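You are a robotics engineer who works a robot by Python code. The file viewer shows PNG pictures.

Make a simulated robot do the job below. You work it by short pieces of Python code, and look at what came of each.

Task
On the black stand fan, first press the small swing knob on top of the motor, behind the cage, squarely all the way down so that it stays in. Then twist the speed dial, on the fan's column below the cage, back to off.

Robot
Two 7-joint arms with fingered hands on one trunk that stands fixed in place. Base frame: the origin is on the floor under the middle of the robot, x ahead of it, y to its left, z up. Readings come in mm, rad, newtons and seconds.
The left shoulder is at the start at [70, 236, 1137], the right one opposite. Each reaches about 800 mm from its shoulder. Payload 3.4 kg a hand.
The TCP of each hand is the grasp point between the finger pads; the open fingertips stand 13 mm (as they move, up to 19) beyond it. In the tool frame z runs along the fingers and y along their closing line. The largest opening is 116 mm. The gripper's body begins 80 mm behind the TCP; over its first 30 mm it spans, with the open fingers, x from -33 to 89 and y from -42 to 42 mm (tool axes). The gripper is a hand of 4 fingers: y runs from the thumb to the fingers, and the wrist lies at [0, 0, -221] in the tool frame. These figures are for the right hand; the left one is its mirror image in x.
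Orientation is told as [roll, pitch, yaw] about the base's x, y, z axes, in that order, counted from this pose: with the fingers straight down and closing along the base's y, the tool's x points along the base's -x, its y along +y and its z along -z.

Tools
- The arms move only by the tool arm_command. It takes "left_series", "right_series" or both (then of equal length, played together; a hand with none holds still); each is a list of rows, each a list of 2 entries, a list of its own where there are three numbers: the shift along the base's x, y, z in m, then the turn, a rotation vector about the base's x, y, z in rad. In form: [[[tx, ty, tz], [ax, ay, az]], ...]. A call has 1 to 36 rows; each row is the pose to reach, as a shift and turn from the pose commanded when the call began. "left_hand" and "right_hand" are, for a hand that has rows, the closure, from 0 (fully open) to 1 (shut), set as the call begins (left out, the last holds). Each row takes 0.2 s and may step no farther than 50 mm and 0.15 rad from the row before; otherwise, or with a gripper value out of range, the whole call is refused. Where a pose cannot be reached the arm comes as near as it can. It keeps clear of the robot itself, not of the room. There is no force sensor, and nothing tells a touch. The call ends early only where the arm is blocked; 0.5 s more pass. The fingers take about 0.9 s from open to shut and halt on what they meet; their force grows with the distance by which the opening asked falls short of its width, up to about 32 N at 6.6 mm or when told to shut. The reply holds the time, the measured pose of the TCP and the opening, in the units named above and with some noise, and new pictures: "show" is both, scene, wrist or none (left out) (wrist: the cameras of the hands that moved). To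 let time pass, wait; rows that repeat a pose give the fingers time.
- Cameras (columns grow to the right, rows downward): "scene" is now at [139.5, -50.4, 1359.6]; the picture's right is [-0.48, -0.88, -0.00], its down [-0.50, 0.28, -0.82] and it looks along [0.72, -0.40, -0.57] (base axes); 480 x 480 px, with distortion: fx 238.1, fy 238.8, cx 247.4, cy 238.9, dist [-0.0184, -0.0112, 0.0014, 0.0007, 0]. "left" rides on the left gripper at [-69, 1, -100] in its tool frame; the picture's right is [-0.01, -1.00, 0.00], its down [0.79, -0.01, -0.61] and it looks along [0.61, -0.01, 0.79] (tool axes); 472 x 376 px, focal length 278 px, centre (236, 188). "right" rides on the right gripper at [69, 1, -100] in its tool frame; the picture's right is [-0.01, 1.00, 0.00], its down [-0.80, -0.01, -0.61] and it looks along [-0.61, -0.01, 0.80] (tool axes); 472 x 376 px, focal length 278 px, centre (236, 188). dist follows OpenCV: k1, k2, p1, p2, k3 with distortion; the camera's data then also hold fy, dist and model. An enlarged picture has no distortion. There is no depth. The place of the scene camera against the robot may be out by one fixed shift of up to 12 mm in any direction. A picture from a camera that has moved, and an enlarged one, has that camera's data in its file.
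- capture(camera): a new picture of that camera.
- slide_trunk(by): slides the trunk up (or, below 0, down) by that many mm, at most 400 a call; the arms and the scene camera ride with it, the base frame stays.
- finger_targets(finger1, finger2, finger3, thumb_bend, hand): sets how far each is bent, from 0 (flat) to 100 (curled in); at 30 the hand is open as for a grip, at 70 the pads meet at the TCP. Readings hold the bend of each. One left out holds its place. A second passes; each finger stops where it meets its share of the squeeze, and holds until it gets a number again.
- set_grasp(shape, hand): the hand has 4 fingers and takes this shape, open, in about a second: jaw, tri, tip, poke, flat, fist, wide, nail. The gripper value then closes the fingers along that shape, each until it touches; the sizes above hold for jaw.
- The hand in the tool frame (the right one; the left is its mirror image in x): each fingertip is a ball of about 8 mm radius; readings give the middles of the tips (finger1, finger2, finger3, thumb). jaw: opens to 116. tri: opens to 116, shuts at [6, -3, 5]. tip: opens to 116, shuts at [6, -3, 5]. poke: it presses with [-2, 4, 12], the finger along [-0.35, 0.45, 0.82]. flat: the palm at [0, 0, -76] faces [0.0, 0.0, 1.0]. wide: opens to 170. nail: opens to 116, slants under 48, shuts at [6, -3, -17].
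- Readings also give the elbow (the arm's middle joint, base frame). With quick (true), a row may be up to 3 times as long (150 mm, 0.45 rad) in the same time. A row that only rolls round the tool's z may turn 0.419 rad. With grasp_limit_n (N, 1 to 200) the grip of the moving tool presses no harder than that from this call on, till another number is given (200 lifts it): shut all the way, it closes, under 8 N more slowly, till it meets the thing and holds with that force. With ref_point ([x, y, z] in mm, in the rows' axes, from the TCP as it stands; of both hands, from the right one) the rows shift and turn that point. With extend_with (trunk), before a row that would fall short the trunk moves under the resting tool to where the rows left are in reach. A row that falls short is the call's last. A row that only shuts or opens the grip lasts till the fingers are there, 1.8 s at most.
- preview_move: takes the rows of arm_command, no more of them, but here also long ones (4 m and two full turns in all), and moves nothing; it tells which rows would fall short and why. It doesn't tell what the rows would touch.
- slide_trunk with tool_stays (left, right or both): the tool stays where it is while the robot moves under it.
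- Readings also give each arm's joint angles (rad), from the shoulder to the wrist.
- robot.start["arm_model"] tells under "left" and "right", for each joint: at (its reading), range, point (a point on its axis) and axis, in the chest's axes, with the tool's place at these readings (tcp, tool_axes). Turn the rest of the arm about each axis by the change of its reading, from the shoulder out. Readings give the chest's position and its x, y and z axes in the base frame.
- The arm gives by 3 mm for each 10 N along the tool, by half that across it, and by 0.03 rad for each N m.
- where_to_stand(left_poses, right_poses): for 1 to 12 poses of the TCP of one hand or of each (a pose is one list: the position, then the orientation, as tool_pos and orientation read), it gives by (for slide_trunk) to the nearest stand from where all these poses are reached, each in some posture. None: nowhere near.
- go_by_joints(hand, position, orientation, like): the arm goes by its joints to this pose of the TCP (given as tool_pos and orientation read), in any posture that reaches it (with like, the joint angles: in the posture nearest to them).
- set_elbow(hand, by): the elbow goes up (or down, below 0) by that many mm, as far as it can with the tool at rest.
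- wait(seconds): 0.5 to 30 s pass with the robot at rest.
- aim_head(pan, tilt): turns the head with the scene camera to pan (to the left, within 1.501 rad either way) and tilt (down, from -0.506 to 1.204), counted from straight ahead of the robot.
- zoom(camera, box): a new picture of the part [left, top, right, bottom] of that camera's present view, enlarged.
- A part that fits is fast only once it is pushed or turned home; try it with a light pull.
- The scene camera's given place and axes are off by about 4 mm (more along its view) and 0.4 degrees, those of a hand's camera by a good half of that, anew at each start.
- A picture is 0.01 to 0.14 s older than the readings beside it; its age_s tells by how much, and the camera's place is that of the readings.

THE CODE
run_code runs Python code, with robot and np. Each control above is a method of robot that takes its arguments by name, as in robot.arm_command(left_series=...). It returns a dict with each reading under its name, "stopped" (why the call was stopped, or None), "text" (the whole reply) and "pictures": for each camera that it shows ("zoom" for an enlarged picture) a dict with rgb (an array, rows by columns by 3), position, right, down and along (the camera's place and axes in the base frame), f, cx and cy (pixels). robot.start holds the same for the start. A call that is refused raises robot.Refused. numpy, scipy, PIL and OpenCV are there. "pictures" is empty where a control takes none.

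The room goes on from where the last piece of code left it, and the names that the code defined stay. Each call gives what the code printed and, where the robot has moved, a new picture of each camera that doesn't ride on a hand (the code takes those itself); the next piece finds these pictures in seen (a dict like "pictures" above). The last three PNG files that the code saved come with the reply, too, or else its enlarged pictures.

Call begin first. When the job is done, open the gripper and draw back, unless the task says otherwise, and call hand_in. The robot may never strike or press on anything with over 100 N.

Request:
begin()

```text
The code runs in /workdir/runs/start0.
clock: 0.0
left_tool_pos: [406.0, -70.3, 1245.0]
left_orientation: [0.0, -0.001, 0.0]
left_gripper_width: 115.7
left_shape: jaw
left_bend: [30.0, 30.0, 30.0, 30.0]
left_fingertips: [[-18.9, 65.9, 4.4], [19.2, 66.1, 4.8], [18.9, -66.5, 3.9], [-18.6, -65.9, 4.4]]
left_joint angles: [2.358, -0.19, -1.58, 0.728, -0.894, 2.009, -0.499]
left_elbow: [257.1, 155.6, 1326.2]
right_tool_pos: [345.0, -451.1, 1256.2]
right_orientation: [0.002, 0.0, 0.0]
right_gripper_width: 116.0
right_shape: jaw
right_bend: [30.0, 30.0, 30.0, 30.0]
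right_fingertips: [[18.6, 65.7, 4.8], [-19.4, 65.4, 5.2], [-19.4, -66.2, 4.5], [19.2, -66.5, 4.7]]
right_joint angles: [0.133, 2.381, 0.171, 1.358, -0.787, 1.974, 1.543]
right_elbow: [71.3, -422.4, 1341.8]
trunk travel left (down, up): [-644.0, 296.0]
chest position: [2.4, -2.0, 1136.8]
chest axes: [[1.0, 0.0002, -0.002], [-0.0002, 1.0, 0.0018], [0.002, -0.0018, 1.0]]
head pan, tilt: [-0.504, 0.602]
at 0 s; pictures: scene
```

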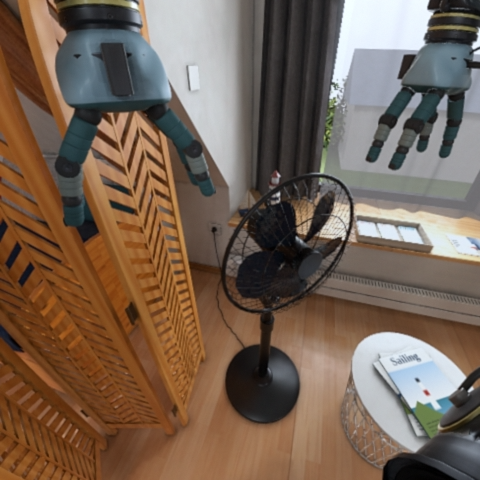

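```python
import json
print(robot.start.keys())
print(robot.start['arm_model'])
from PIL import Image
r=robot.zoom(camera='scene',box=[200,150,380,330])
p=r['pictures']['zoom']; Image.fromarray(p['rgb']).save('z1.png')
print({k:v for k,v in p.items() if k!='rgb'}, p['rgb'].shape)
r=robot.zoom(camera='scene',box=[230,270,310,350])
p=r['pictures']['zoom']; Image.fromarray(p['rgb']).save('z2.png')
r=robot.zoom(camera='scene',box=[235,165,315,245])
p=r['pictures']['zoom']; Image.fromarray(p['rgb']).save('z3.png')
```

```text
dict_keys(['stopped', 'text', 'clock', 'left_tool_pos', 'left_orientation', 'left_gripper_width', 'left_shape', 'left_bend', 'left_fingertips', 'left_joint angles', 'left_elbow', 'right_tool_pos', 'right_orientation', 'right_gripper_width', 'right_shape', 'right_bend', 'right_fingertips', 'right_joint angles', 'right_elbow', 'trunk travel left (down, up)', 'chest position', 'chest axes', 'head pan, tilt', 'pictures', 'arm_model'])
{'left': {'at': [2.35759, -0.19076, -1.58005, 0.72798, -0.89326, 2.00835, -0.49829], 'range': [[-1.15192, 2.96706], [-0.40143, 2.56563], [-2.56563, 2.56563], [0.03491, 2.51327], [-2.86234, 2.86234], [-2.00713, 2.00713], [-3.00197, 3.00197]], 'point': [[67.8, 171.2, -0.1], [67.8, 238.1, -0.2], [124.5, 222.7, 57.0], [253.3, 158.5, 186.4], [311.2, 98.8, 244.2], [400.4, -65.1, 332.5], [400.6, -65.3, 277.5]], 'axis': [[0.0, -1.0, 0.0018], [-0.7095, 0.0013, 0.7047], [-0.6919, 0.1884, -0.697], [0.7107, 0.0079, -0.7034], [-0.432, 0.7941, -0.4276], [0.8781, 0.4784, 0.0013], [-0.0033, 0.0032, 1.0]], 'slides': [False, False, False, False, False, False, False], 'tcp': [401.1, -65.8, 111.1], 'tool_axes': [[-1.0, -0.0005, -0.0033], [-0.0005, 1.0, -0.0032], [0.0033, -0.0032, -1.0]]}, 'right': {'at': [0.13334, 2.38115, 0.17139, 1.35822, -0.78697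, 1.97414, 1.54339], 'range': [[-1.15192, 2.96706], [-0.40143, 2.56563], [-2.56563, 2.56563], [0.03491, 2.51327], [-2.86234, 2.86234], [-2.00713, 2.00713], [-3.00197, 3.00197]], 'point': [[67.8, -167.1, 0.5], [67.8, -234.0, 0.6], [59.7, -290.5, 59.7], [68.5, -418.6, 204.5], [149.2, -441.0, 261.5], [338.7, -445.9, 343.1], [338.8, -446.1, 288.1]], 'axis': [[0.0, -1.0, 0.0018], [-0.9908, -0.0002, -0.135], [-0.0978, -0.688, 0.7191], [-0.2607, 0.7151, 0.6486], [0.9182, -0.024, 0.3954], [0.0272, 0.9996, -0.0026], [0.0031, -0.0027, -1.0]], 'slides': [False, False, False, False, False, False, False], 'tcp': [339.3, -446.5, 121.7], 'tool_axes': [[-1.0, -0.0002, -0.0031], [-0.0002, 1.0, -0.0027], [0.0031, -0.0027, -1.0]]}}
{'position': array([ 139.5,  -50.4, 1359.6]), 'right': array([-4.834e-01, -8.754e-01, -6.000e-04]), 'down': array([-0.4979,  0.2756, -0.8223]), 'along': array([ 0.72  , -0.3972, -0.5691]), 'f': 629.0, 'cx': 125.9, 'cy': 237.6, 'age_s': 0.092} (480, 480, 3)
at 2 s; pictures: z1.png, z2.png, z3.png
```

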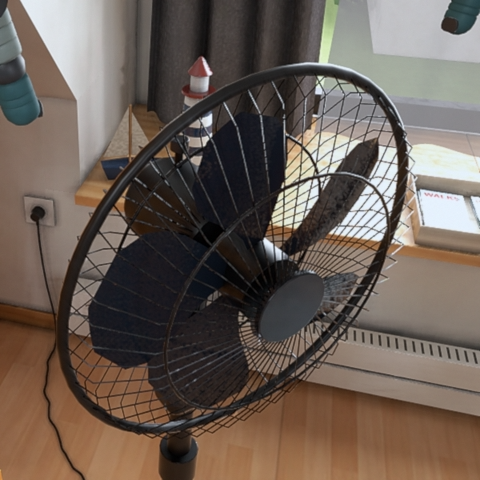

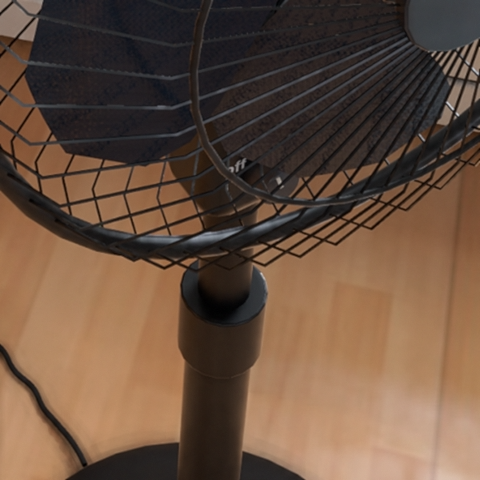

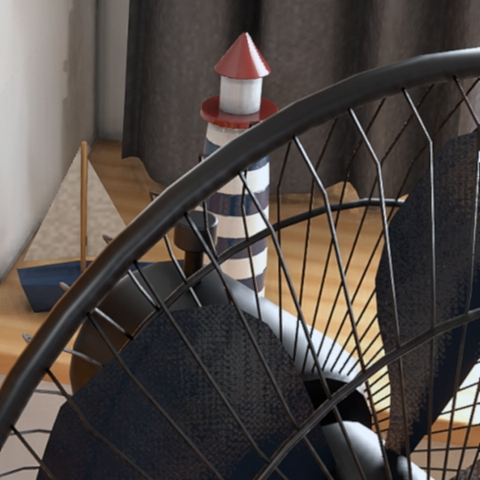

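```python
import cv2, pickle
from scipy.spatial.transform import Rotation as Rot
def save(p,name): Image.fromarray(p['rgb']).save(name)
def meta(p): return {k:(np.round(v,4).tolist() if isinstance(v,np.ndarray) else v) for k,v in p.items() if k!='rgb'}
PIC={}
def zoom(cam,box,name):
    r=robot.zoom(camera=cam,box=box); p=r['pictures']['zoom']; PIC[name]=p; save(p,name+'.png'); return p
def cap(cam,name):
    r=robot.capture(camera=cam); p=r['pictures'][cam]; PIC[name]=p; save(p,name+'.png'); return p
ims=[]
for i in range(4):
    p=robot.zoom(camera='scene',box=[200,150,380,330])['pictures']['zoom']; ims.append(p['rgb'])
    robot.wait(seconds=1.0)
Image.fromarray(np.vstack([np.hstack(ims[:2]),np.hstack(ims[2:])])).save('t.png')
print(meta(cap('left','l0'))); print(meta(cap('right','r0')))
print(meta(robot.start['pictures']['scene']))
```

```text
{'position': [475.8, -70.2, 1345.1], 'right': [0.0103, -1.0, -0.0027], 'down': [-0.7945, -0.0098, 0.6071], 'along': [-0.6071, -0.0042, -0.7946], 'f': 278.1, 'cx': 236.0, 'cy': 188.0, 'age_s': 0.092}
{'position': [274.3, -450.2, 1356.1], 'right': [0.0095, 1.0, 0.0013], 'down': [0.7957, -0.0083, 0.6057], 'along': [0.6057, -0.0048, -0.7957], 'f': 278.1, 'cx': 236.0, 'cy': 188.0, 'age_s': 0.114}
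{'position': [139.5, -50.4, 1359.6], 'right': [-0.4833, -0.8755, -0.0006], 'down': [-0.498, 0.2755, -0.8223], 'along': [0.7201, -0.3971, -0.5691], 'f': 238.1, 'cx': 247.4, 'cy': 238.9, 'fy': 238.8, 'dist': [-0.0184, -0.0112, 0.0014, 0.0007, 0.0], 'model': 'radial', 'age_s': 0.086}
at 9 s; pictures: scene, t.png, l0.png, r0.png
```

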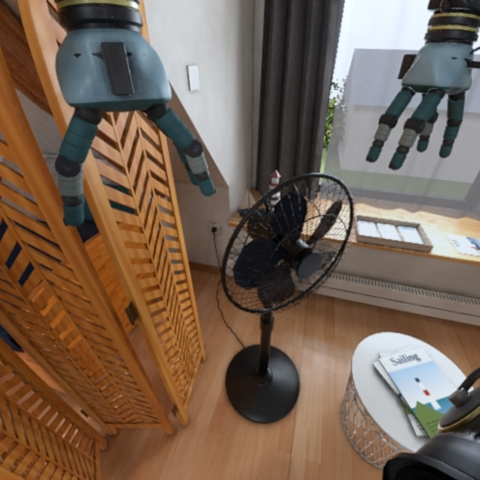

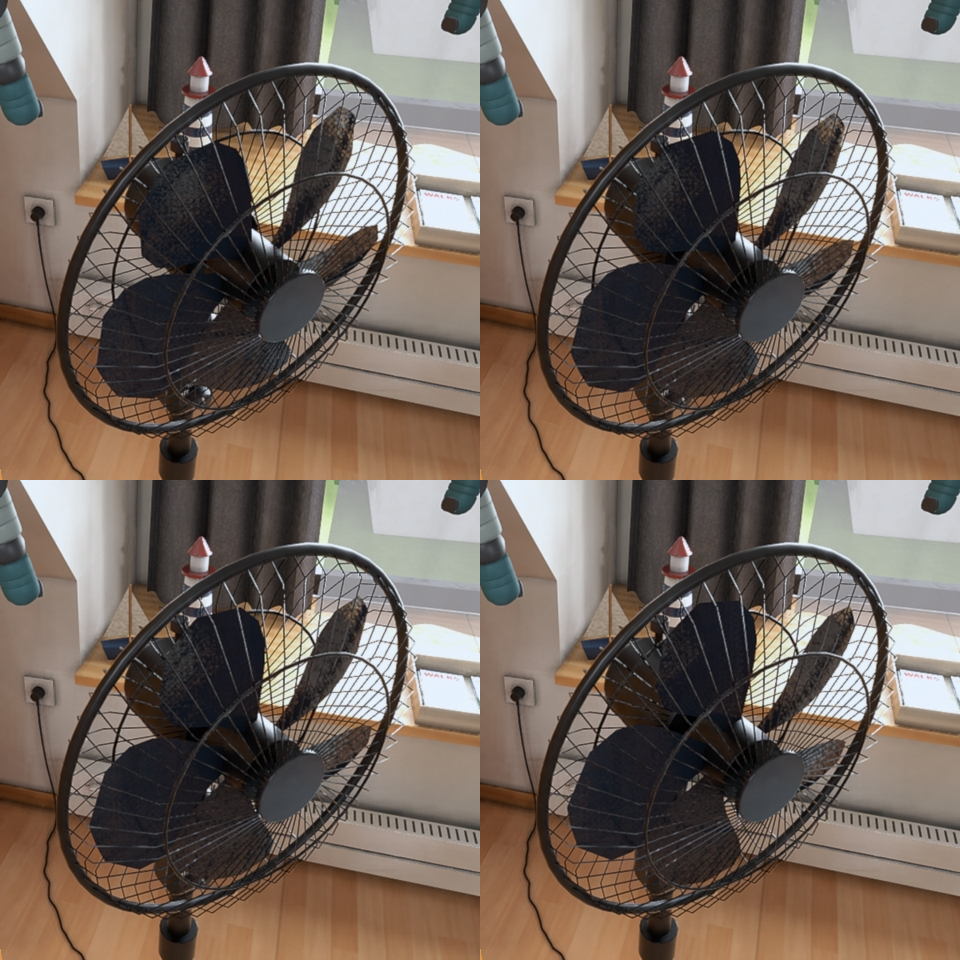

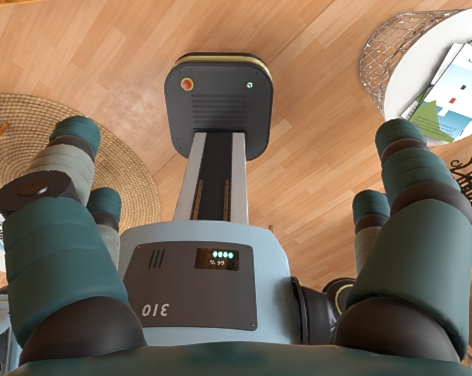

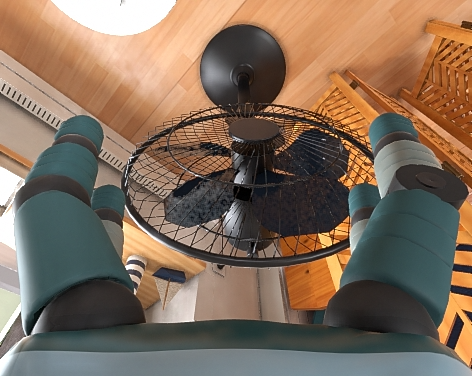

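```python
print(meta(zoom('right',[110,70,390,300],'r1')))
print(meta(zoom('right',[215,215,295,285],'r2')))
print(meta(zoom('right',[195,50,295,140],'r3')))
```

```text
{'position': [274.3, -450.3, 1356.1], 'right': [0.0095, 1.0, 0.0013], 'down': [0.7957, -0.0083, 0.6057], 'along': [0.6057, -0.0048, -0.7957], 'f': 454.6, 'cx': 213.1, 'cy': 192.9, 'age_s': 0.096}
{'position': [274.3, -450.2, 1356.1], 'right': [0.0095, 1.0, 0.0013], 'down': [0.7957, -0.0083, 0.6057], 'along': [0.6057, -0.0048, -0.7957], 'f': 1493.8, 'cx': 133.9, 'cy': -145.0, 'age_s': 0.107}
{'position': [274.3, -450.2, 1356.1], 'right': [0.0095, 1.0, 0.0013], 'down': [0.7957, -0.0083, 0.6057], 'along': [0.6057, -0.0049, -0.7957], 'f': 1161.8, 'cx': 198.4, 'cy': 576.5, 'age_s': 0.117}
at 11 s; pictures: r1.png, r2.png, r3.png
```

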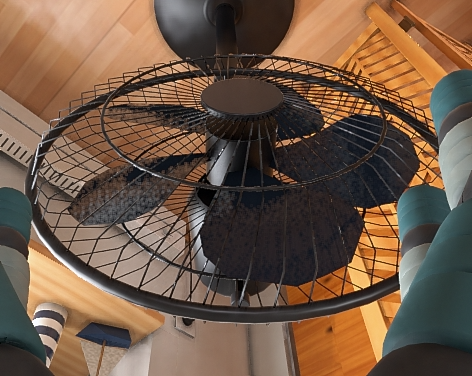

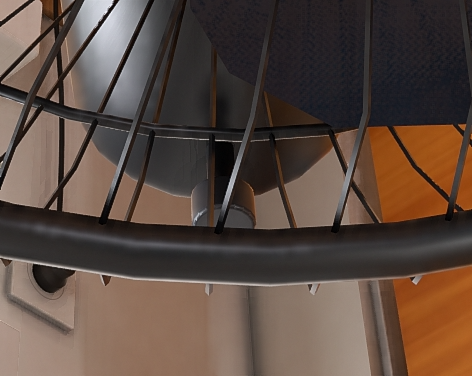

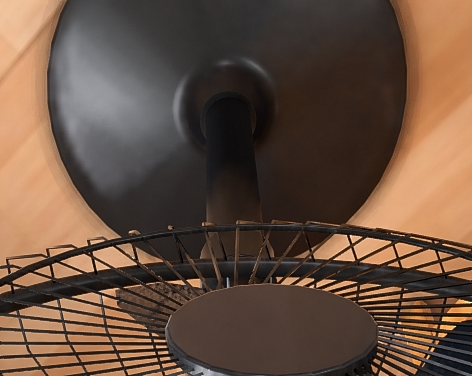

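```python
def ray(p,u,v):
    if 'dist' in p:
        K=np.array([[p['f'],0,p['cx']],[0,p['fy'],p['cy']],[0,0,1]])
        x,y=cv2.undistortPoints(np.array([[[u,v]]],float),K,np.array(p['dist']))[0,0]
    else: x,y=(u-p['cx'])/p['f'],(v-p['cy'])/p['f']
    d=np.array(p['right'])*x+np.array(p['down'])*y+np.array(p['along'])
    return np.array(p['position'],float),d/np.linalg.norm(d)
def tri(*obs):
    A=np.zeros((3,3));b=np.zeros(3);rs=[ray(*o) for o in obs]
    for o,d in rs:
        M=np.eye(3)-np.outer(d,d);A+=M;b+=M@o
    X=np.linalg.solve(A,b)
    return X.round(1),[round(float(np.linalg.norm(np.cross(X-o,d))),1) for o,d in rs]
def proj(p,X):
    d=np.array(X,float)-p['position']; z=d@p['along']
    return np.array([p['cx']+p['f']*(d@p['right'])/z,p['cy']+p['f']*(d@p['down'])/z])
def onz(p,u,v,z):
    o,d=ray(p,u,v); return (o+d*(z-o[2])/d[2]).round(1)
s1=zoom('scene',[200,150,380,330],'s1'); s3=zoom('scene',[235,165,315,245],'s3')
sc=robot.start['pictures']['scene']
print('knob',tri((s3,196,228),(PIC['r2'],223,212)))
print('hub',tri((s1,292,307),(PIC['r3'],271,329)))
print('col foot',tri((sc,263,374),(PIC['r3'],228,115)))
print('foot',onz(sc,262,385,20),onz(PIC['r0'],243,66,20))
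print('rim top', tri((s1,230,90),(PIC['r1'],243,315)))
# rim circle fit
from scipy.optimize import least_squares
pts_s=[(63,320),(75,260),(105,205),(150,152),(200,108),(260,78),(320,70),(370,90),(400,135),(404,190),(85,400),(130,425),(180,428),(240,405),(300,365),(385,250)]
pts_r=[(31,190),(45,235),(90,273),(160,303),(243,315),(320,309),(385,285),(45,140),(90,103),(400,110)]
def res(q):
    c=q[:3]; n=np.array([np.cos(q[3])*np.cos(q[4]),np.sin(q[3])*np.cos(q[4]),np.sin(q[4])]); out=[]
    for p,pts in((s1,pts_s),(PIC['r1'],pts_r)):
        for u,v in pts:
            o,d=ray(p,u,v); X=o+d*((c-o)@n)/(d@n); out.append(np.linalg.norm(X-c)-q[5])
    return out
f=least_squares(res,[600,-440,900,np.pi,0,200],loss='soft_l1'); print(f.x,np.round(f.fun,1))
```

```text
knob (array([ 678.7, -422.1, 1033.9]), [6.6, 6.6])
hub (array([ 470.5, -422.9,  948.1]), [3.3, 3.3])
col foot (array([ 635.5, -419.4,   79.8]), [4.3, 4.3])
foot [ 617.7 -400.9   20. ] [ 597.7 -420.    20. ]
rim top (array([ 597. , -425. , 1120.5]), [11.0, 11.0])
[ 5.96932475e+02 -4.41148580e+02  8.99798578e+02  2.96886516e+00
  1.85605066e-01  2.02720861e+02] [ 4.000e-01 -1.160e+01 -1.890e+01 -1.530e+01  2.300e+00  2.500e+01
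  4.710e+01  6.050e+01  6.110e+01  4.820e+01  2.440e+01  2.500e+01
  1.920e+01  1.000e-01 -6.900e+00  2.300e+01  1.750e+01  1.290e+01
 -1.900e+00 -1.520e+01 -1.940e+01 -7.500e+00  1.860e+01  1.750e+01
  7.700e+00  1.436e+02]
at 13 s; pictures: s1.png, s3.png
```

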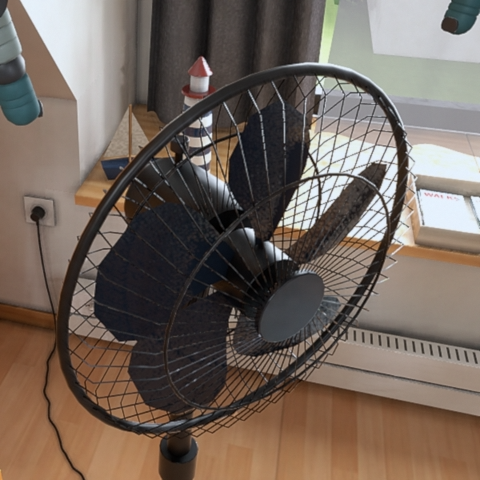

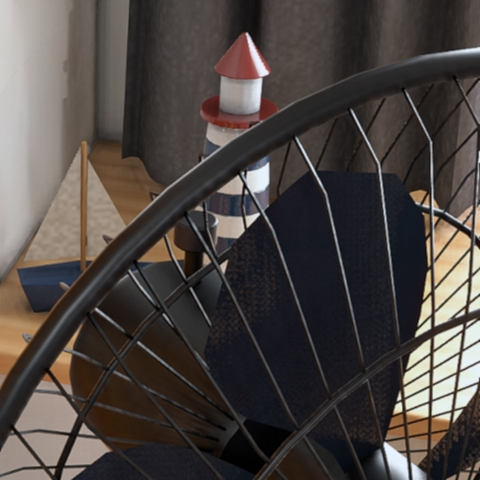

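```python
ims=[]
for pan,tilt in [(0.5,0.0),(-0.5,-0.1),(0.6,0.8),(-1.3,0.6)]:
    r=robot.aim_head(pan=pan,tilt=tilt); ims.append(r['pictures']['scene']['rgb']); PIC[f'h{pan}']=r['pictures']['scene']
Image.fromarray(np.vstack([np.hstack(ims[:2]),np.hstack(ims[2:])])).save('t.png')
r=robot.aim_head(pan=-0.6,tilt=0.6)
pts_r=pts_r[:-1]
f=least_squares(res,[550,-430,950,np.pi,0,200],loss='soft_l1'); print(f.x,np.round(f.fun,1))
```

```text
[ 5.34931937e+02 -4.18154831e+02  9.47906191e+02  3.11548059e+00
 -1.04894390e-02  2.15623498e+02] [ -2.1   0.8   0.6   0.8   4.7   6.1   5.6   2.2  -0.3  -1.3  -0.6  -0.2
   4.6  -0.3  -0.7  -5.5   0.1   0.9  -2.1  -3.8  -6.2  -8.4 -12.4   5.2
   9. ]
at 25 s; pictures: scene, t.png
```

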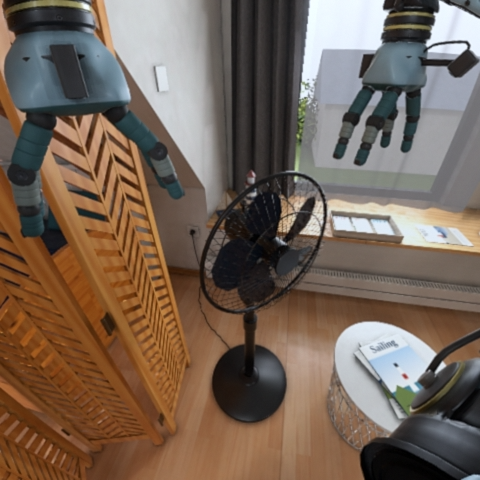

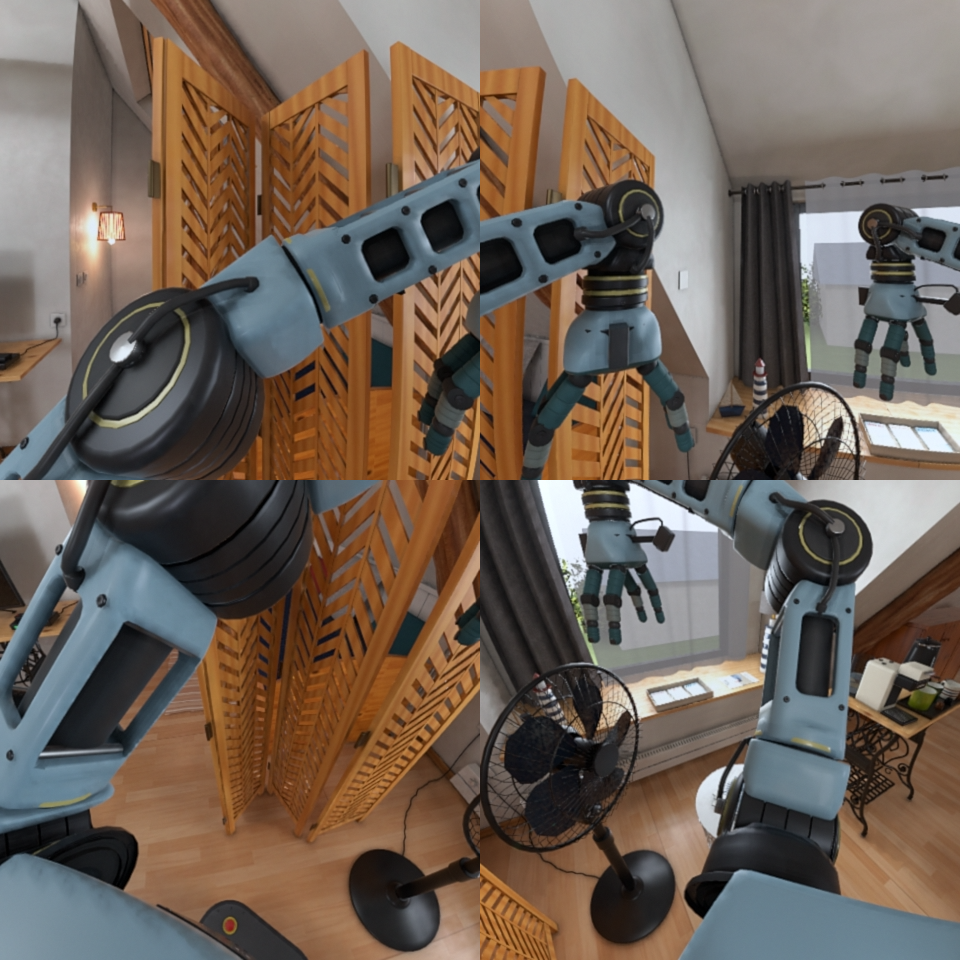

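```python
for uv in [(170,433),(203,360),(183,425),(100,447)]: print('screen foot',uv,onz(sc,*uv,0))
h=PIC['h0.6']
for uv in [(228,355),(300,358),(312,358),(265,310)]: print('screen foot h',uv,onz(h,*uv,0))
print('table', tri((sc,352,365),(PIC['r0'],176,0)))
for z in (400,500): print([onz(sc,*uv,z) for uv in [(352,365),(385,332),(440,352),(400,445)]])
AM=robot.start['arm_model']
def fk(side,q,chest=(2.4,-2.0,1136.8)):
    m=AM[side]; P=np.array(m['point']+[m['tcp']],float); A=np.array(m['axis'],float); T=np.array(m['tool_axes'],float)
    for i in range(7):
        R=Rot.from_rotvec(A[i]/np.linalg.norm(A[i])*(q[i]-m['at'][i])).as_matrix()
        P[i+1:]=(P[i+1:]-P[i])@R.T+P[i]; A[i+1:]=A[i+1:]@R.T; T=T@R.T
    return P+np.array(chest),T.T
P,T=fk('right',robot.start['right_joint angles']); print(P.round(),T.round(2))
print(np.linalg.norm(P[3]-P[1]),np.linalg.norm(P[5]-P[3]))
R0=np.diag([-1.,1,-1])
def Rof(o): return Rot.from_euler('xyz',o).as_matrix()@R0
def ori(R): return Rot.from_matrix(R@R0.T).as_euler('xyz')
def mkR(z,x):
    z=np.array(z,float);z/=np.linalg.norm(z);x=np.array(x,float);x-=z*(x@z);x/=np.linalg.norm(x);return np.column_stack([x,np.cross(z,x),z])
```

```text
screen foot (170, 433) [648.8  82.2   0. ]
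screen foot (203, 360) [ 906.3 -177.7    0. ]
screen foot (183, 425) [651.2  18.9   0. ]
screen foot (100, 447) [741.8 380.9   0. ]
screen foot h (228, 355) [428.  384.7  -0. ]
screen foot h (300, 358) [631.1  59.9   0. ]
screen foot h (312, 358) [666.8   7.1   0. ]
screen foot h (265, 310) [761.7 357.2   0. ]
table (array([ 332.4, -597.3,  504.5]), [12.6, 12.6])
[array([ 369. , -658.7,  400. ]), array([ 400.1, -909.9,  400. ]), array([  217.8, -1031.1,   400. ]), array([ 105.5, -589.1,  400. ])]
[array([ 345.1, -595.3,  500. ]), array([ 372.9, -820.3,  500. ]), array([ 209.6, -928.9,  500. ]), array([ 109., -533.,  500.])]
[[  70. -169. 1137.]
 [  70. -236. 1137.]
 [  62. -293. 1196.]
 [  71. -421. 1341.]
 [ 152. -443. 1398.]
 [ 341. -448. 1480.]
 [ 341. -448. 1425.]
 [ 342. -449. 1258.]] [[-1. -0.  0.]
 [-0.  1. -0.]
 [-0. -0. -1.]]
275.05064794082534 304.8988191822037
at 25 s; pictures: none, as the robot has not moved
```

```python
def show(r,side='right'):
    print('stopped',r['stopped'],'t',r['clock'],'pos',r[side+'_tool_pos'],'ori',r[side+'_orientation'],'w',r[side+'_gripper_width'],'\n q',r[side+'_joint angles'],'elbow',r[side+'_elbow'],'chest',r['chest position'],'\n tips',r[side+'_fingertips'],'bend',r[side+'_bend'])
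r=robot.slide_trunk(by=140); show(r)
r=robot.set_grasp(shape='poke',hand='right'); show(r); print(r['text'])
zoom('scene',[180,170,340,330],'s4')
cap('right','r4')
```

```text
stopped None t 29.1 pos [345.5, -452.1, 1395.2] ori [0.002, 0.002, 0.0] w 116.0 
 q [0.131, 2.381, 0.173, 1.356, -0.787, 1.974, 1.543] elbow [73.8, -419.7, 1477.2] chest [2.5, -2.7, 1278.2] 
 tips [[18.6, 65.7, 4.8], [-19.4, 65.4, 5.2], [-19.4, -66.2, 4.5], [19.2, -66.5, 4.7]] bend [30.0, 30.0, 30.0, 30.0]
stopped None t 30.8 pos [345.2, -451.8, 1395.7] ori [0.002, 0.002, 0.0] w 0.2 
 q [0.131, 2.382, 0.173, 1.356, -0.785, 1.976, 1.543] elbow [73.8, -419.7, 1477.2] chest [2.3, -2.6, 1278.2] 
 tips [[18.9, 12.9, -17.4], [-19.1, 12.3, -18.6], [-18.8, -12.2, -18.2], [2.4, 1.5, 5.9]] bend [72.0, 73.0, 73.0, 28.0]
clock: 30.8
left_tool_pos: [406.9, -70.4, 1387.1]
left_orientation: [0.002, 0.0, 0.0]
left_gripper_width: 115.7
left_shape: jaw
left_bend: [30.0, 30.0, 30.0, 30.0]
left_fingertips: [[-18.9, 65.9, 4.4], [19.2, 66.1, 4.8], [18.9, -66.5, 3.9], [-18.6, -65.9, 4.4]]
left_joint angles: [2.358, -0.195, -1.581, 0.719, -0.894, 2.012, -0.501]
left_elbow: [256.1, 154.4, 1462.7]
right_tool_pos: [345.2, -451.8, 1395.7]
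right_orientation: [0.002, 0.002, 0.0]
right_gripper_width: 0.2
right_shape: poke
right_bend: [72.0, 73.0, 73.0, 28.0]
right_fingertips: [[18.9, 12.9, -17.4], [-19.1, 12.3, -18.6], [-18.8, -12.2, -18.2], [2.4, 1.5, 5.9]]
right_joint angles: [0.131, 2.382, 0.173, 1.356, -0.785, 1.976, 1.543]
right_elbow: [73.8, -419.7, 1477.2]
trunk travel left (down, up): [-784.0, 156.0]
chest position: [2.3, -2.6, 1278.2]
chest axes: [[1.0, 0.0, -0.002], [0.0, 1.0, 0.0018], [0.002, -0.0018, 1.0]]
head pan, tilt: [-0.602, 0.602]
at 31 s; pictures: scene, s4.png, r4.png
```

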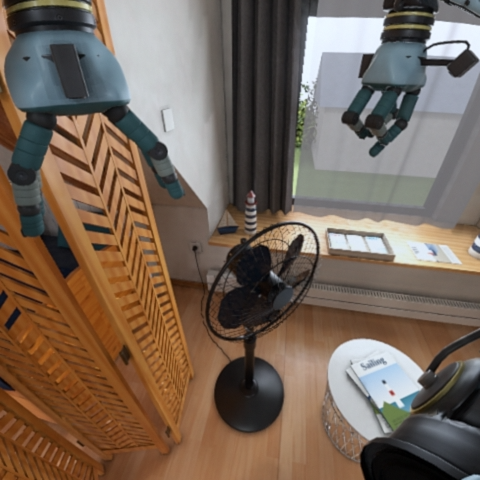

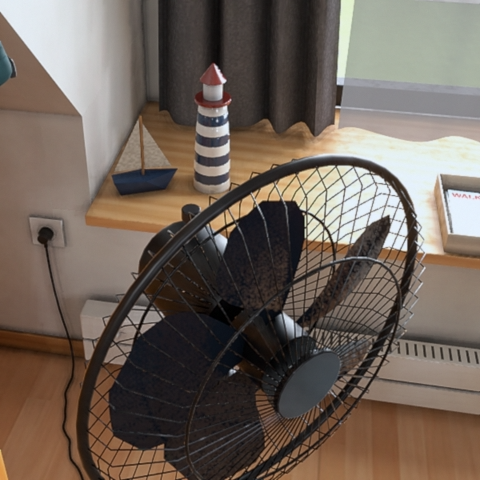

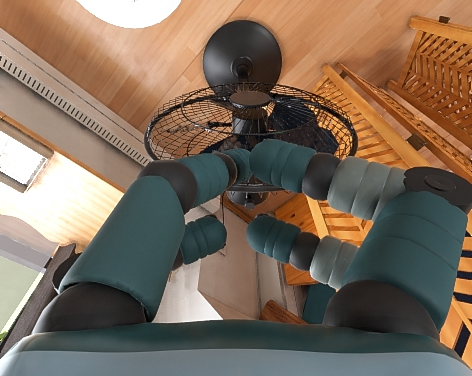

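```python
ST={'r':r}
def upd(r): ST['r']=r; return r
def pose(side='right'):
    r=ST['r']; return np.array(r[side+'_tool_pos'],float),Rof(r[side+'_orientation'])
def rows_to(pos,R,side='right',step=30,astep=0.12,base=None):
    p0,Ra=pose(side) if base is None else base
    d=np.array(pos,float)-p0; rv=Rot.from_matrix(R@Ra.T).as_rotvec()
    n=int(max(1,np.ceil(np.linalg.norm(d)/step),np.ceil(np.linalg.norm(rv)/astep)))
    return [[(d*(i+1)/n/1000).tolist(),(rv*(i+1)/n).tolist()] for i in range(n)]
def move(pos,R=None,side='right',step=30,astep=0.12,v=True,**kw):
    if R is None: R=pose(side)[1]
    rows=rows_to(pos,R,side,step,astep); assert len(rows)<=36,len(rows)
    r=upd(robot.arm_command(**{side+'_series':rows},**kw))
    if v: show(r,side)
    return r
def prev(pos,R,side='right'):
    r=robot.preview_move(**{side+'_series':rows_to(pos,R,side)}); print(r['text']); return r
upd(robot.set_grasp(shape='jaw',hand='right'))
def Ry(deg): return Rot.from_euler('y',deg,degrees=True).as_matrix()
def Rz(deg): return Rot.from_euler('z',deg,degrees=True).as_matrix()
def Rx(deg): return Rot.from_euler('x',deg,degrees=True).as_matrix()
Rv=Ry(-8)@R0
print(Rv.round(2))
prev([600,-422,1260],Rv)
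```

```text
[[-0.99  0.    0.14]
 [ 0.    1.    0.  ]
 [-0.14  0.   -0.99]]
every row is in reach
right fingertips at the last pose, as now bent (base frame): [[580.0, -357.0, 1253.0], [617.0, -357.0, 1259.0], [617.0, -483.0, 1259.0], [582.0, -485.0, 1254.0]]
at 34 s; pictures: scene
```

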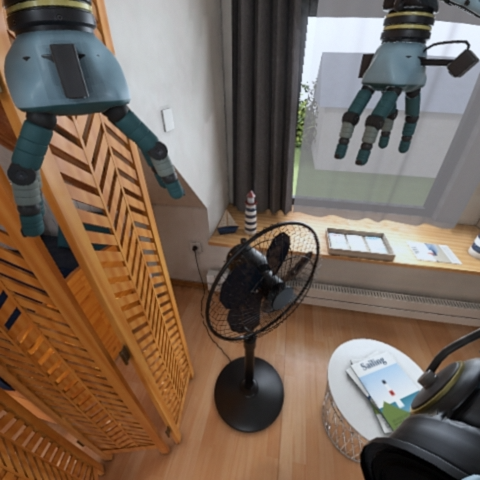

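```python
move([600,-422,1260],Rv)
p=cap('right','r5'); u,v=proj(p,[679,-422,1034]); print(u,v)
zoom('right',[int(u-40),int(v-32),int(u+40),int(v+32)],'r6')
```

```text
stopped None t 39.2 pos [596.2, -418.5, 1262.8] ori [-0.001, -0.139, 0.002] w 115.5 
 q [-0.906, 2.553, 0.764, 0.679, -0.932, 1.621, 1.496] elbow [268.2, -372.1, 1407.7] chest [2.8, -2.0, 1278.0] 
 tips [[18.3, 65.5, 5.5], [-18.5, 66.4, 4.9], [-19.2, -66.3, 5.1], [17.9, -65.0, 4.3]] bend [30.0, 30.0, 30.0, 25.0]
233.05414589996752 98.26837499564334
at 39 s; pictures: scene, r5.png, r6.png
```

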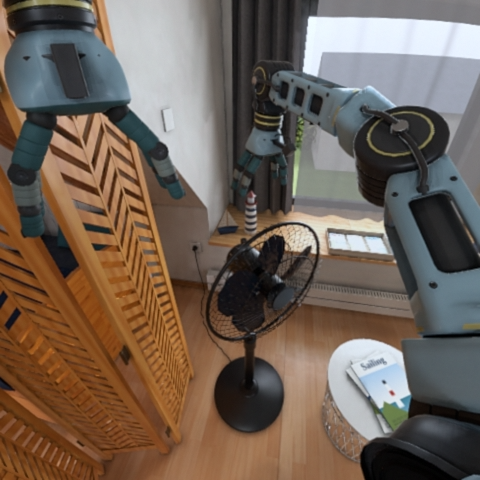

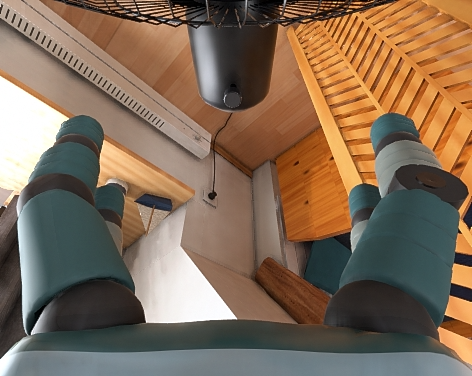

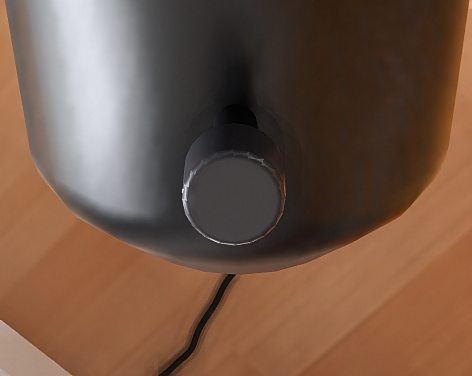

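```python
show(upd(robot.wait(seconds=0.5)))
K=np.array([679,-422,1040.])
def look(name,X,w=80,cam='right'):
    p=robot.capture(camera=cam)['pictures'][cam]; PIC[name+'f']=p; u,v=proj(p,X)
    h=w*0.8 if cam!='scene' else w
    W,H=(472,376) if cam!='scene' else (480,480)
    l=int(np.clip(u-w/2,0,W-w)); t=int(np.clip(v-h/2,0,H-h))
    return zoom(cam,[l,t,int(l+w),int(t+h)],name)
look('k1',K)
move([570,-520,1250],Rv); upd(robot.wait(seconds=0.5)); look('k2',K)
move([580,-310,1250],Rv); upd(robot.wait(seconds=0.5)); look('k3',K)
```

```text
stopped None t 41.9 pos [596.6, -418.4, 1262.4] ori [-0.001, -0.137, 0.002] w 115.5 
 q [-0.906, 2.553, 0.764, 0.677, -0.93, 1.623, 1.496] elbow [270.9, -371.3, 1406.7] chest [3.2, -2.0, 1278.0] 
 tips [[18.3, 65.5, 5.5], [-18.5, 66.4, 4.9], [-19.2, -66.3, 5.1], [17.9, -65.0, 4.3]] bend [30.0, 30.0, 30.0, 25.0]
stopped None t 44.3 pos [570.2, -521.8, 1247.8] ori [-0.003, -0.145, -0.003] w 115.5 
 q [-0.991, 2.48, 0.716, 0.408, -0.92, 1.667, 1.206] elbow [272.9, -388.5, 1380.6] chest [3.0, -2.3, 1278.0] 
 tips [[18.3, 65.5, 5.5], [-18.5, 66.4, 4.9], [-19.2, -66.3, 5.1], [17.9, -65.0, 4.3]] bend [30.0, 30.0, 30.0, 25.0]
stopped None t 47.9 pos [581.3, -310.6, 1250.3] ori [0.004, -0.142, 0.003] w 115.5 
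 q [-0.794, 2.527, 0.831, 1.127, -0.969, 1.513, 1.869] elbow [248.7, -375.2, 1430.8] chest [3.1, -1.7, 1278.0] 
 tips [[18.3, 65.5, 5.5], [-18.5, 66.4, 4.9], [-19.2, -66.3, 5.1], [17.9, -65.0, 4.3]] bend [30.0, 30.0, 30.0, 25.0]
at 48 s; pictures: scene, k1.png, k2.png, k3.png
```

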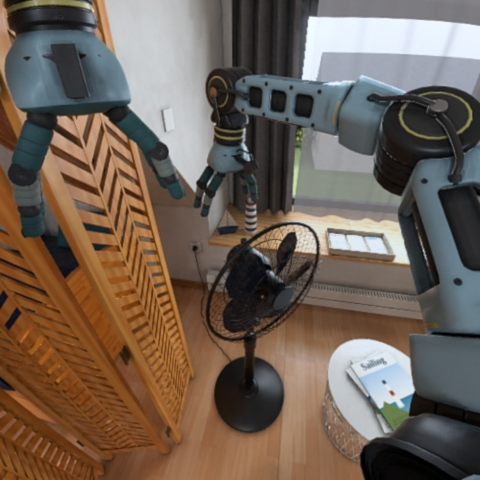

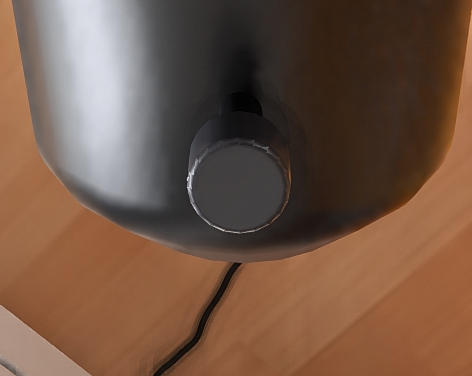

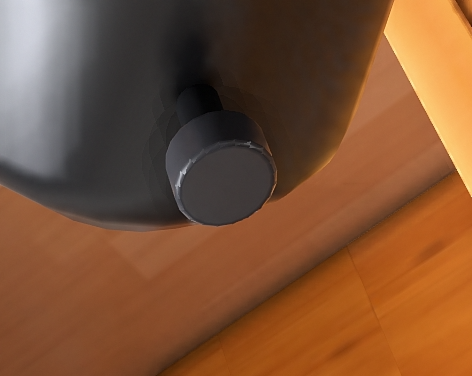

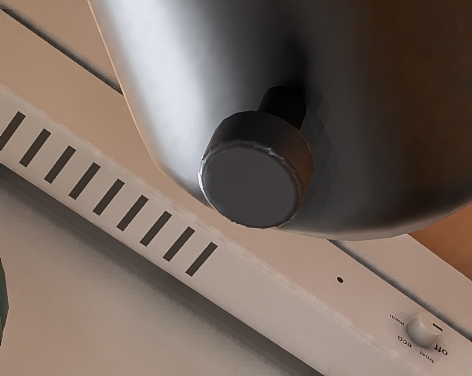

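```python
K,e=tri((PIC['k1'],239,187),(PIC['k2'],226,184),(PIC['k3'],251,185)); print('top',K,e)
print(tri((PIC['k1'],239,187),(PIC['k2'],226,184),(PIC['k3'],251,185),(PIC['r6'],234,198)))
print('stem foot',tri((PIC['k1'],241,108),(PIC['k2'],198,101),(PIC['k3'],284,102)))
for n in ['k1','k2','k3','r2','s3','s4']:
    p=PIC[n]; print(n,proj(p,K).round(), 'mm/px',((K-p['position'])@p['along']/p['f']).round(3))
print('with scene',tri((PIC['k1'],239,187),(PIC['k2'],226,184),(PIC['k3'],251,185),(PIC['s4'],191,208)))
for lean,az,roll in [(20,-20,0),(25,-20,0),(20,-20,-60),(25,-20,-90),(25,-20,90),(25,-20,-120)]:
    R=Rz(az)@Ry(-lean)@Rz(roll)@R0
    fd=R@np.array([-0.35,0.45,0.82]); cam=R@np.array([69,1,-100])
    print(lean,az,roll,'finger',fd.round(2),'cam',(K+cam).round(),'wrist',(K+R@np.array([0,0,-233])).round())
```

```text
top [ 683.4 -422.4 1030.5] [0.5, 0.2, 0.3]
(array([ 683.2, -422.4, 1030.5]), [0.4, 0.3, 0.4, 0.3])
stem foot (array([ 682.4, -422.3,  996.6]), [0.8, 0.6, 0.3])
k1 [240. 189.] mm/px 0.211
k2 [226. 183.] mm/px 0.216
k3 [250. 184.] mm/px 0.213
r2 [226. 233.] mm/px 0.339
s3 [198. 242.] mm/px 0.511
s4 [192. 218.] mm/px 1.137
with scene (array([ 680. , -421.9, 1040. ]), [1.9, 3.6, 3.2, 5.8])
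20 -20 0 finger [ 0.73  0.21 -0.65] cam [ 591. -388. 1101.] wrist [ 609. -395. 1249.]
25 -20 0 finger [ 0.78  0.2  -0.6 ] cam [ 585. -386. 1092.] wrist [ 591. -389. 1242.]
20 -20 -60 finger [ 0.74 -0.35 -0.58] cam [ 642. -343. 1113.] wrist [ 609. -395. 1249.]
25 -20 -90 finger [ 0.59 -0.59 -0.55] cam [ 668. -343. 1122.] wrist [ 591. -389. 1242.]
25 -20 90 finger [ 0.06  0.35 -0.93] cam [ 619. -472. 1121.] wrist [ 591. -389. 1242.]
25 -20 -120 finger [ 0.33 -0.68 -0.65] cam [ 694. -363. 1136.] wrist [ 591. -389. 1242.]
at 48 s; pictures: none, as the robot has not moved
```

```python
def big(name,s=2):
    im=Image.fromarray(PIC[name]['rgb']); im.resize((im.width*s,im.height*s),Image.LANCZOS).save(name+'_b.png')
Rs=Ry(12)@R0
move([590,-330,1260],Rx(-12)@Ry(14)@R0); upd(robot.wait(seconds=0.5)); cap('right','c1'); big('c1')
```

```text
stopped None t 52.2 pos [583.7, -316.6, 1252.8] ori [-0.06, -0.024, -0.003] w 115.5 
 q [-1.154, 2.55, 1.471, 0.899, -1.449, 1.883, 1.874] elbow [294.9, -366.1, 1374.3] chest [3.6, -1.3, 1278.4] 
 tips [[18.3, 65.5, 5.5], [-18.5, 66.4, 4.9], [-19.2, -66.3, 5.1], [17.9, -65.0, 4.3]] bend [30.0, 30.0, 30.0, 25.0]
at 53 s; pictures: scene, c1.png, c1_b.png
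```

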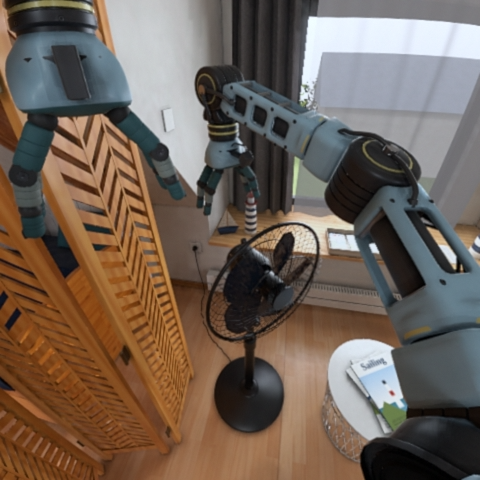

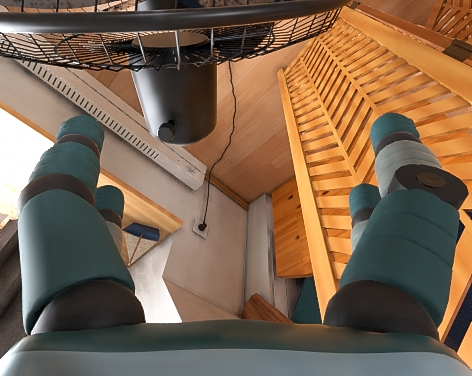

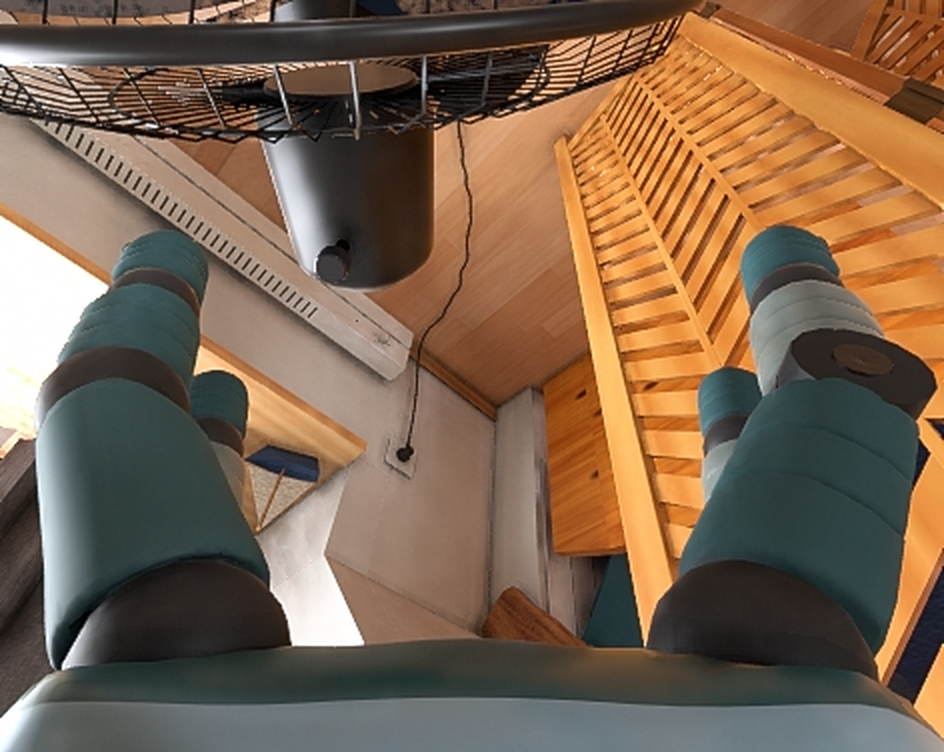

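```python
c1=PIC['c1']; print(meta(c1))
def onplane(p,u,v,ax,val):
    o,d=ray(p,u,v); return (o+d*(val-o[ax])/d[ax]).round(1)
print('knob proj',proj(c1,K)*2)
for nm,(u,v),z in [('rim top',(150,45),1163),('wire bend',(280,137),1150),('motor front top',(325,95),997),('motor back top',(335,288),990)]:
    print(nm,onplane(c1,u/2,v/2,2,z))
# rear ring
r2=PIC['r2']
for x in (570,580,590,600): print(x,onplane(r2,215,135,0,x),proj(c1,onplane(r2,215,135,0,x))*2)
for x in (530,535,540,545): print('rim',x,onplane(r2,215,256,0,x),proj(c1,onplane(r2,215,256,0,x))*2)
for x in (550,560,570,580): print('bend',x,onplane(r2,210,294,0,x),proj(c1,onplane(r2,210,294,0,x))*2)
```

```text
{'position': [512.3, -308.3, 1350.8], 'right': [0.0145, 0.9983, -0.0562], 'down': [0.7812, 0.0238, 0.6239], 'along': [0.6242, -0.053, -0.7795], 'f': 278.1, 'cx': 236.0, 'cy': 188.0, 'age_s': 0.084}
knob proj [328.66363936 270.30927537]
rim top [ 537.6 -416.6 1163. ]
wire bend [ 567.7 -387.9 1150. ]
motor front top [ 586.2 -416.   997. ]
motor back top [ 719.8 -434.6  990. ]
570 [ 570.  -431.4 1089.1] [229.81956223 102.72509596]
580 [ 580.  -430.8 1080.1] [244.82614943 121.37339604]
590 [ 590.  -430.2 1071. ] [258.45108478 138.15554633]
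600 [ 600.  -429.5 1062. ] [270.93461839 153.43952081]
rim 530 [ 530.  -435.5 1158.7] [87.11284653 13.95347488]
rim 535 [ 535.  -435.2 1154.8] [102.62438475  31.50310187]
rim 540 [ 540.  -434.9 1150.9] [117.0757565   47.85326522]
rim 545 [ 545.  -434.6 1147.1] [130.41207053  63.1783478 ]
bend 550 [ 550.  -435.9 1153.4] [122.45039036  83.82868824]
bend 560 [ 560.  -435.3 1146. ] [147.0859729  110.77202705]
bend 570 [ 570.  -434.8 1138.7] [168.49804102 134.69009817]
bend 580 [ 580.  -434.3 1131.3] [187.70709831 155.93913339]
at 53 s; pictures: none, as the robot has not moved
```

```python
K=np.array([683.3,-422.4,1030.5])
# cage surface points
prof=[(586,50),(580,110),(574,160),(569,202),(552,222),(539,224),(526,222),(508,202),(490,130),(470,40)]
prof=np.array(prof,float); tt=np.linspace(0,len(prof)-1,60); prof=np.c_[np.interp(tt,range(len(prof)),prof[:,0]),np.interp(tt,range(len(prof)),prof[:,1])]
CAGE=np.array([[x,-421+r*np.cos(a),945+r*np.sin(a)] for x,r in prof for a in np.linspace(0,2*np.pi,120)])
from scipy.spatial import cKDTree
CT=cKDTree(CAGE)
# hand spheres (tool frame)
HS=[([sx*19,sy*54,-50],14) for sx in(-1,1) for sy in(-1,1)]+[([sx*15,sy*25,-100],22) for sx in(-1,1) for sy in(-1,1)]+[([0,0,-140],38),([0,0,-175],36),([0,0,-221],48),([69,0,-105],25)]
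def clear(tcp,R): return [round(CT.query(tcp+R@np.array(c))[0]-r) for c,r in HS]
for lean in (20,24,28):
  for az in (-20,-40,-55):
    for roll in (128,160):
        R=Rz(az)@Ry(-lean)@Rz(roll)@R0
        tcp=K+[0,0,8-14]-R@np.array([2.4,1.5,5.9])
        fd=R@np.array([-0.35,0.45,0.82]); w=tcp+R@np.array([0,0,-221])
        print(lean,az,roll,'fing',round(np.degrees(np.arccos(-fd[2]))),'reach',round(np.linalg.norm((w-[70,-236,0])[:2])),'wz',round(w[2]),clear(tcp,R))
```

```text
20 -20 128 fing 15 reach 563 wz 1238 [120, 18, 130, 30, 75, 28, 83, 37, 32, 39, 45, 73]
20 -20 160 fing 21 reach 562 wz 1237 [94, 25, 121, 53, 59, 27, 81, 50, 31, 37, 44, 102]
20 -40 128 fing 15 reach 571 wz 1238 [133, 26, 131, 24, 89, 39, 87, 38, 42, 49, 57, 57]
20 -40 160 fing 21 reach 570 wz 1237 [115, 21, 133, 40, 76, 33, 90, 47, 41, 48, 56, 92]
20 -55 128 fing 15 reach 584 wz 1238 [140, 38, 129, 26, 99, 52, 90, 42, 52, 61, 70, 47]
20 -55 160 fing 21 reach 582 wz 1237 [129, 25, 138, 34, 90, 42, 97, 49, 51, 59, 69, 84]
24 -20 128 fing 11 reach 549 wz 1232 [115, 16, 126, 27, 68, 22, 76, 30, 23, 28, 33, 65]
24 -20 160 fing 19 reach 547 wz 1231 [91, 22, 117, 50, 53, 21, 74, 43, 21, 26, 32, 94]
24 -40 128 fing 11 reach 558 wz 1232 [130, 24, 127, 22, 83, 34, 81, 32, 34, 40, 47, 51]
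24 -40 160 fing 19 reach 557 wz 1231 [112, 19, 129, 37, 71, 28, 85, 42, 33, 39, 45, 85]
24 -55 128 fing 11 reach 573 wz 1232 [137, 36, 126, 24, 95, 48, 86, 38, 47, 54, 62, 43]
24 -55 160 fing 19 reach 572 wz 1231 [127, 23, 136, 32, 86, 38, 93, 45, 45, 52, 61, 79]
28 -20 128 fing 7 reach 535 wz 1225 [111, 14, 121, 24, 61, 16, 69, 24, 14, 16, 21, 57]
28 -20 160 fing 18 reach 533 wz 1224 [87, 19, 113, 46, 47, 15, 67, 36, 12, 15, 19, 85]
28 -40 128 fing 7 reach 546 wz 1225 [126, 22, 124, 19, 78, 29, 75, 27, 27, 31, 36, 44]
28 -40 160 fing 18 reach 544 wz 1224 [110, 17, 126, 35, 66, 23, 79, 36, 25, 30, 35, 78]
28 -55 128 fing 7 reach 563 wz 1225 [135, 34, 123, 22, 91, 44, 81, 34, 41, 47, 54, 38]
28 -55 160 fing 18 reach 562 wz 1224 [125, 21, 133, 30, 82, 34, 89, 41, 40, 45, 52, 74]
at 53 s; pictures: none, as the robot has not moved
```

```python
RP=Rz(-45)@Ry(-24)@Rz(125)@R0
print(ori(RP), RP@np.array([-0.35,0.45,0.82]))
TIP=np.array([2.4,1.5,5.9])
T0=K+[0,0,8]-RP@TIP; print(T0)
move([570,-330,1270],Ry(-12)@R0)
prev(T0+[-25,10,200],RP)
```

```text
[-0.34971891  0.23546436  1.35447822] [-0.11174244  0.1521802  -0.98069099]
[ 683.50612923 -418.60909564 1043.82978   ]
stopped None t 56.6 pos [567.9, -329.0, 1270.1] ori [0.001, -0.208, -0.002] w 115.5 
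 q [-1.025, 2.309, 1.398, 1.244, -1.384, 1.716, 1.977] elbow [248.5, -418.1, 1383.9] chest [3.7, -1.3, 1278.3] 
 tips [[18.3, 65.5, 5.5], [-18.5, 66.4, 4.9], [-19.2, -66.3, 5.1], [17.9, -65.0, 4.3]] bend [30.0, 30.0, 30.0, 25.0]
every row is in reach
right fingertips at the last pose, as now bent (base frame): [[595.0, -420.0, 1222.0], [603.0, -384.0, 1213.0], [726.0, -400.0, 1257.0], [719.0, -435.0, 1266.0]]
at 57 s; pictures: scene
```

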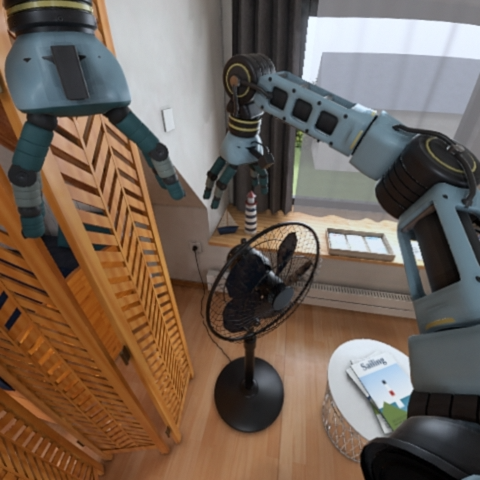

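```python
move(T0+[-15,5,205],RP)
show(upd(robot.set_grasp(shape='poke',hand='right')))
prev(T0+[0,0,-18],RP)
cap('right','p0'); big('p0')
```

```text
stopped None t 61.0 pos [635.6, -387.7, 1256.8] ori [-0.316, 0.046, 0.948] w 115.5 
 q [-1.136, 2.555, 1.382, 0.775, -1.618, 1.672, 0.749] elbow [293.3, -367.3, 1375.1] chest [2.2, -1.4, 1277.1] 
 tips [[18.3, 65.5, 5.5], [-18.5, 66.4, 4.9], [-19.2, -66.3, 5.1], [17.9, -65.0, 4.3]] bend [30.0, 30.0, 30.0, 25.0]
stopped None t 62.6 pos [635.8, -388.0, 1256.7] ori [-0.315, 0.047, 0.947] w 0.0 
 q [-1.136, 2.555, 1.382, 0.777, -1.618, 1.672, 0.75] elbow [293.3, -367.3, 1375.1] chest [2.4, -1.6, 1277.1] 
 tips [[19.4, 11.7, -18.3], [-18.8, 12.1, -18.4], [-18.1, -11.6, -16.5], [2.1, 1.5, 5.7]] bend [73.0, 73.0, 73.0, 24.0]
right hand would fall short: row 5, 6, 7, 8 (row 5: joint 1, 2 at its end (1 is at the shoulder); short by 21.0 mm and 0.035 rad; another posture of the arm reaches the last pose; with extend_with the robot looks for a place from which the rows are in reach)
right fingertips at the last pose, as now bent (base frame): [[664.0, -430.0, 1042.0], [671.0, -394.0, 1033.0], [694.0, -397.0, 1039.0], [685.0, -422.0, 1019.0]]
at 63 s; pictures: scene, p0.png, p0_b.png
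```

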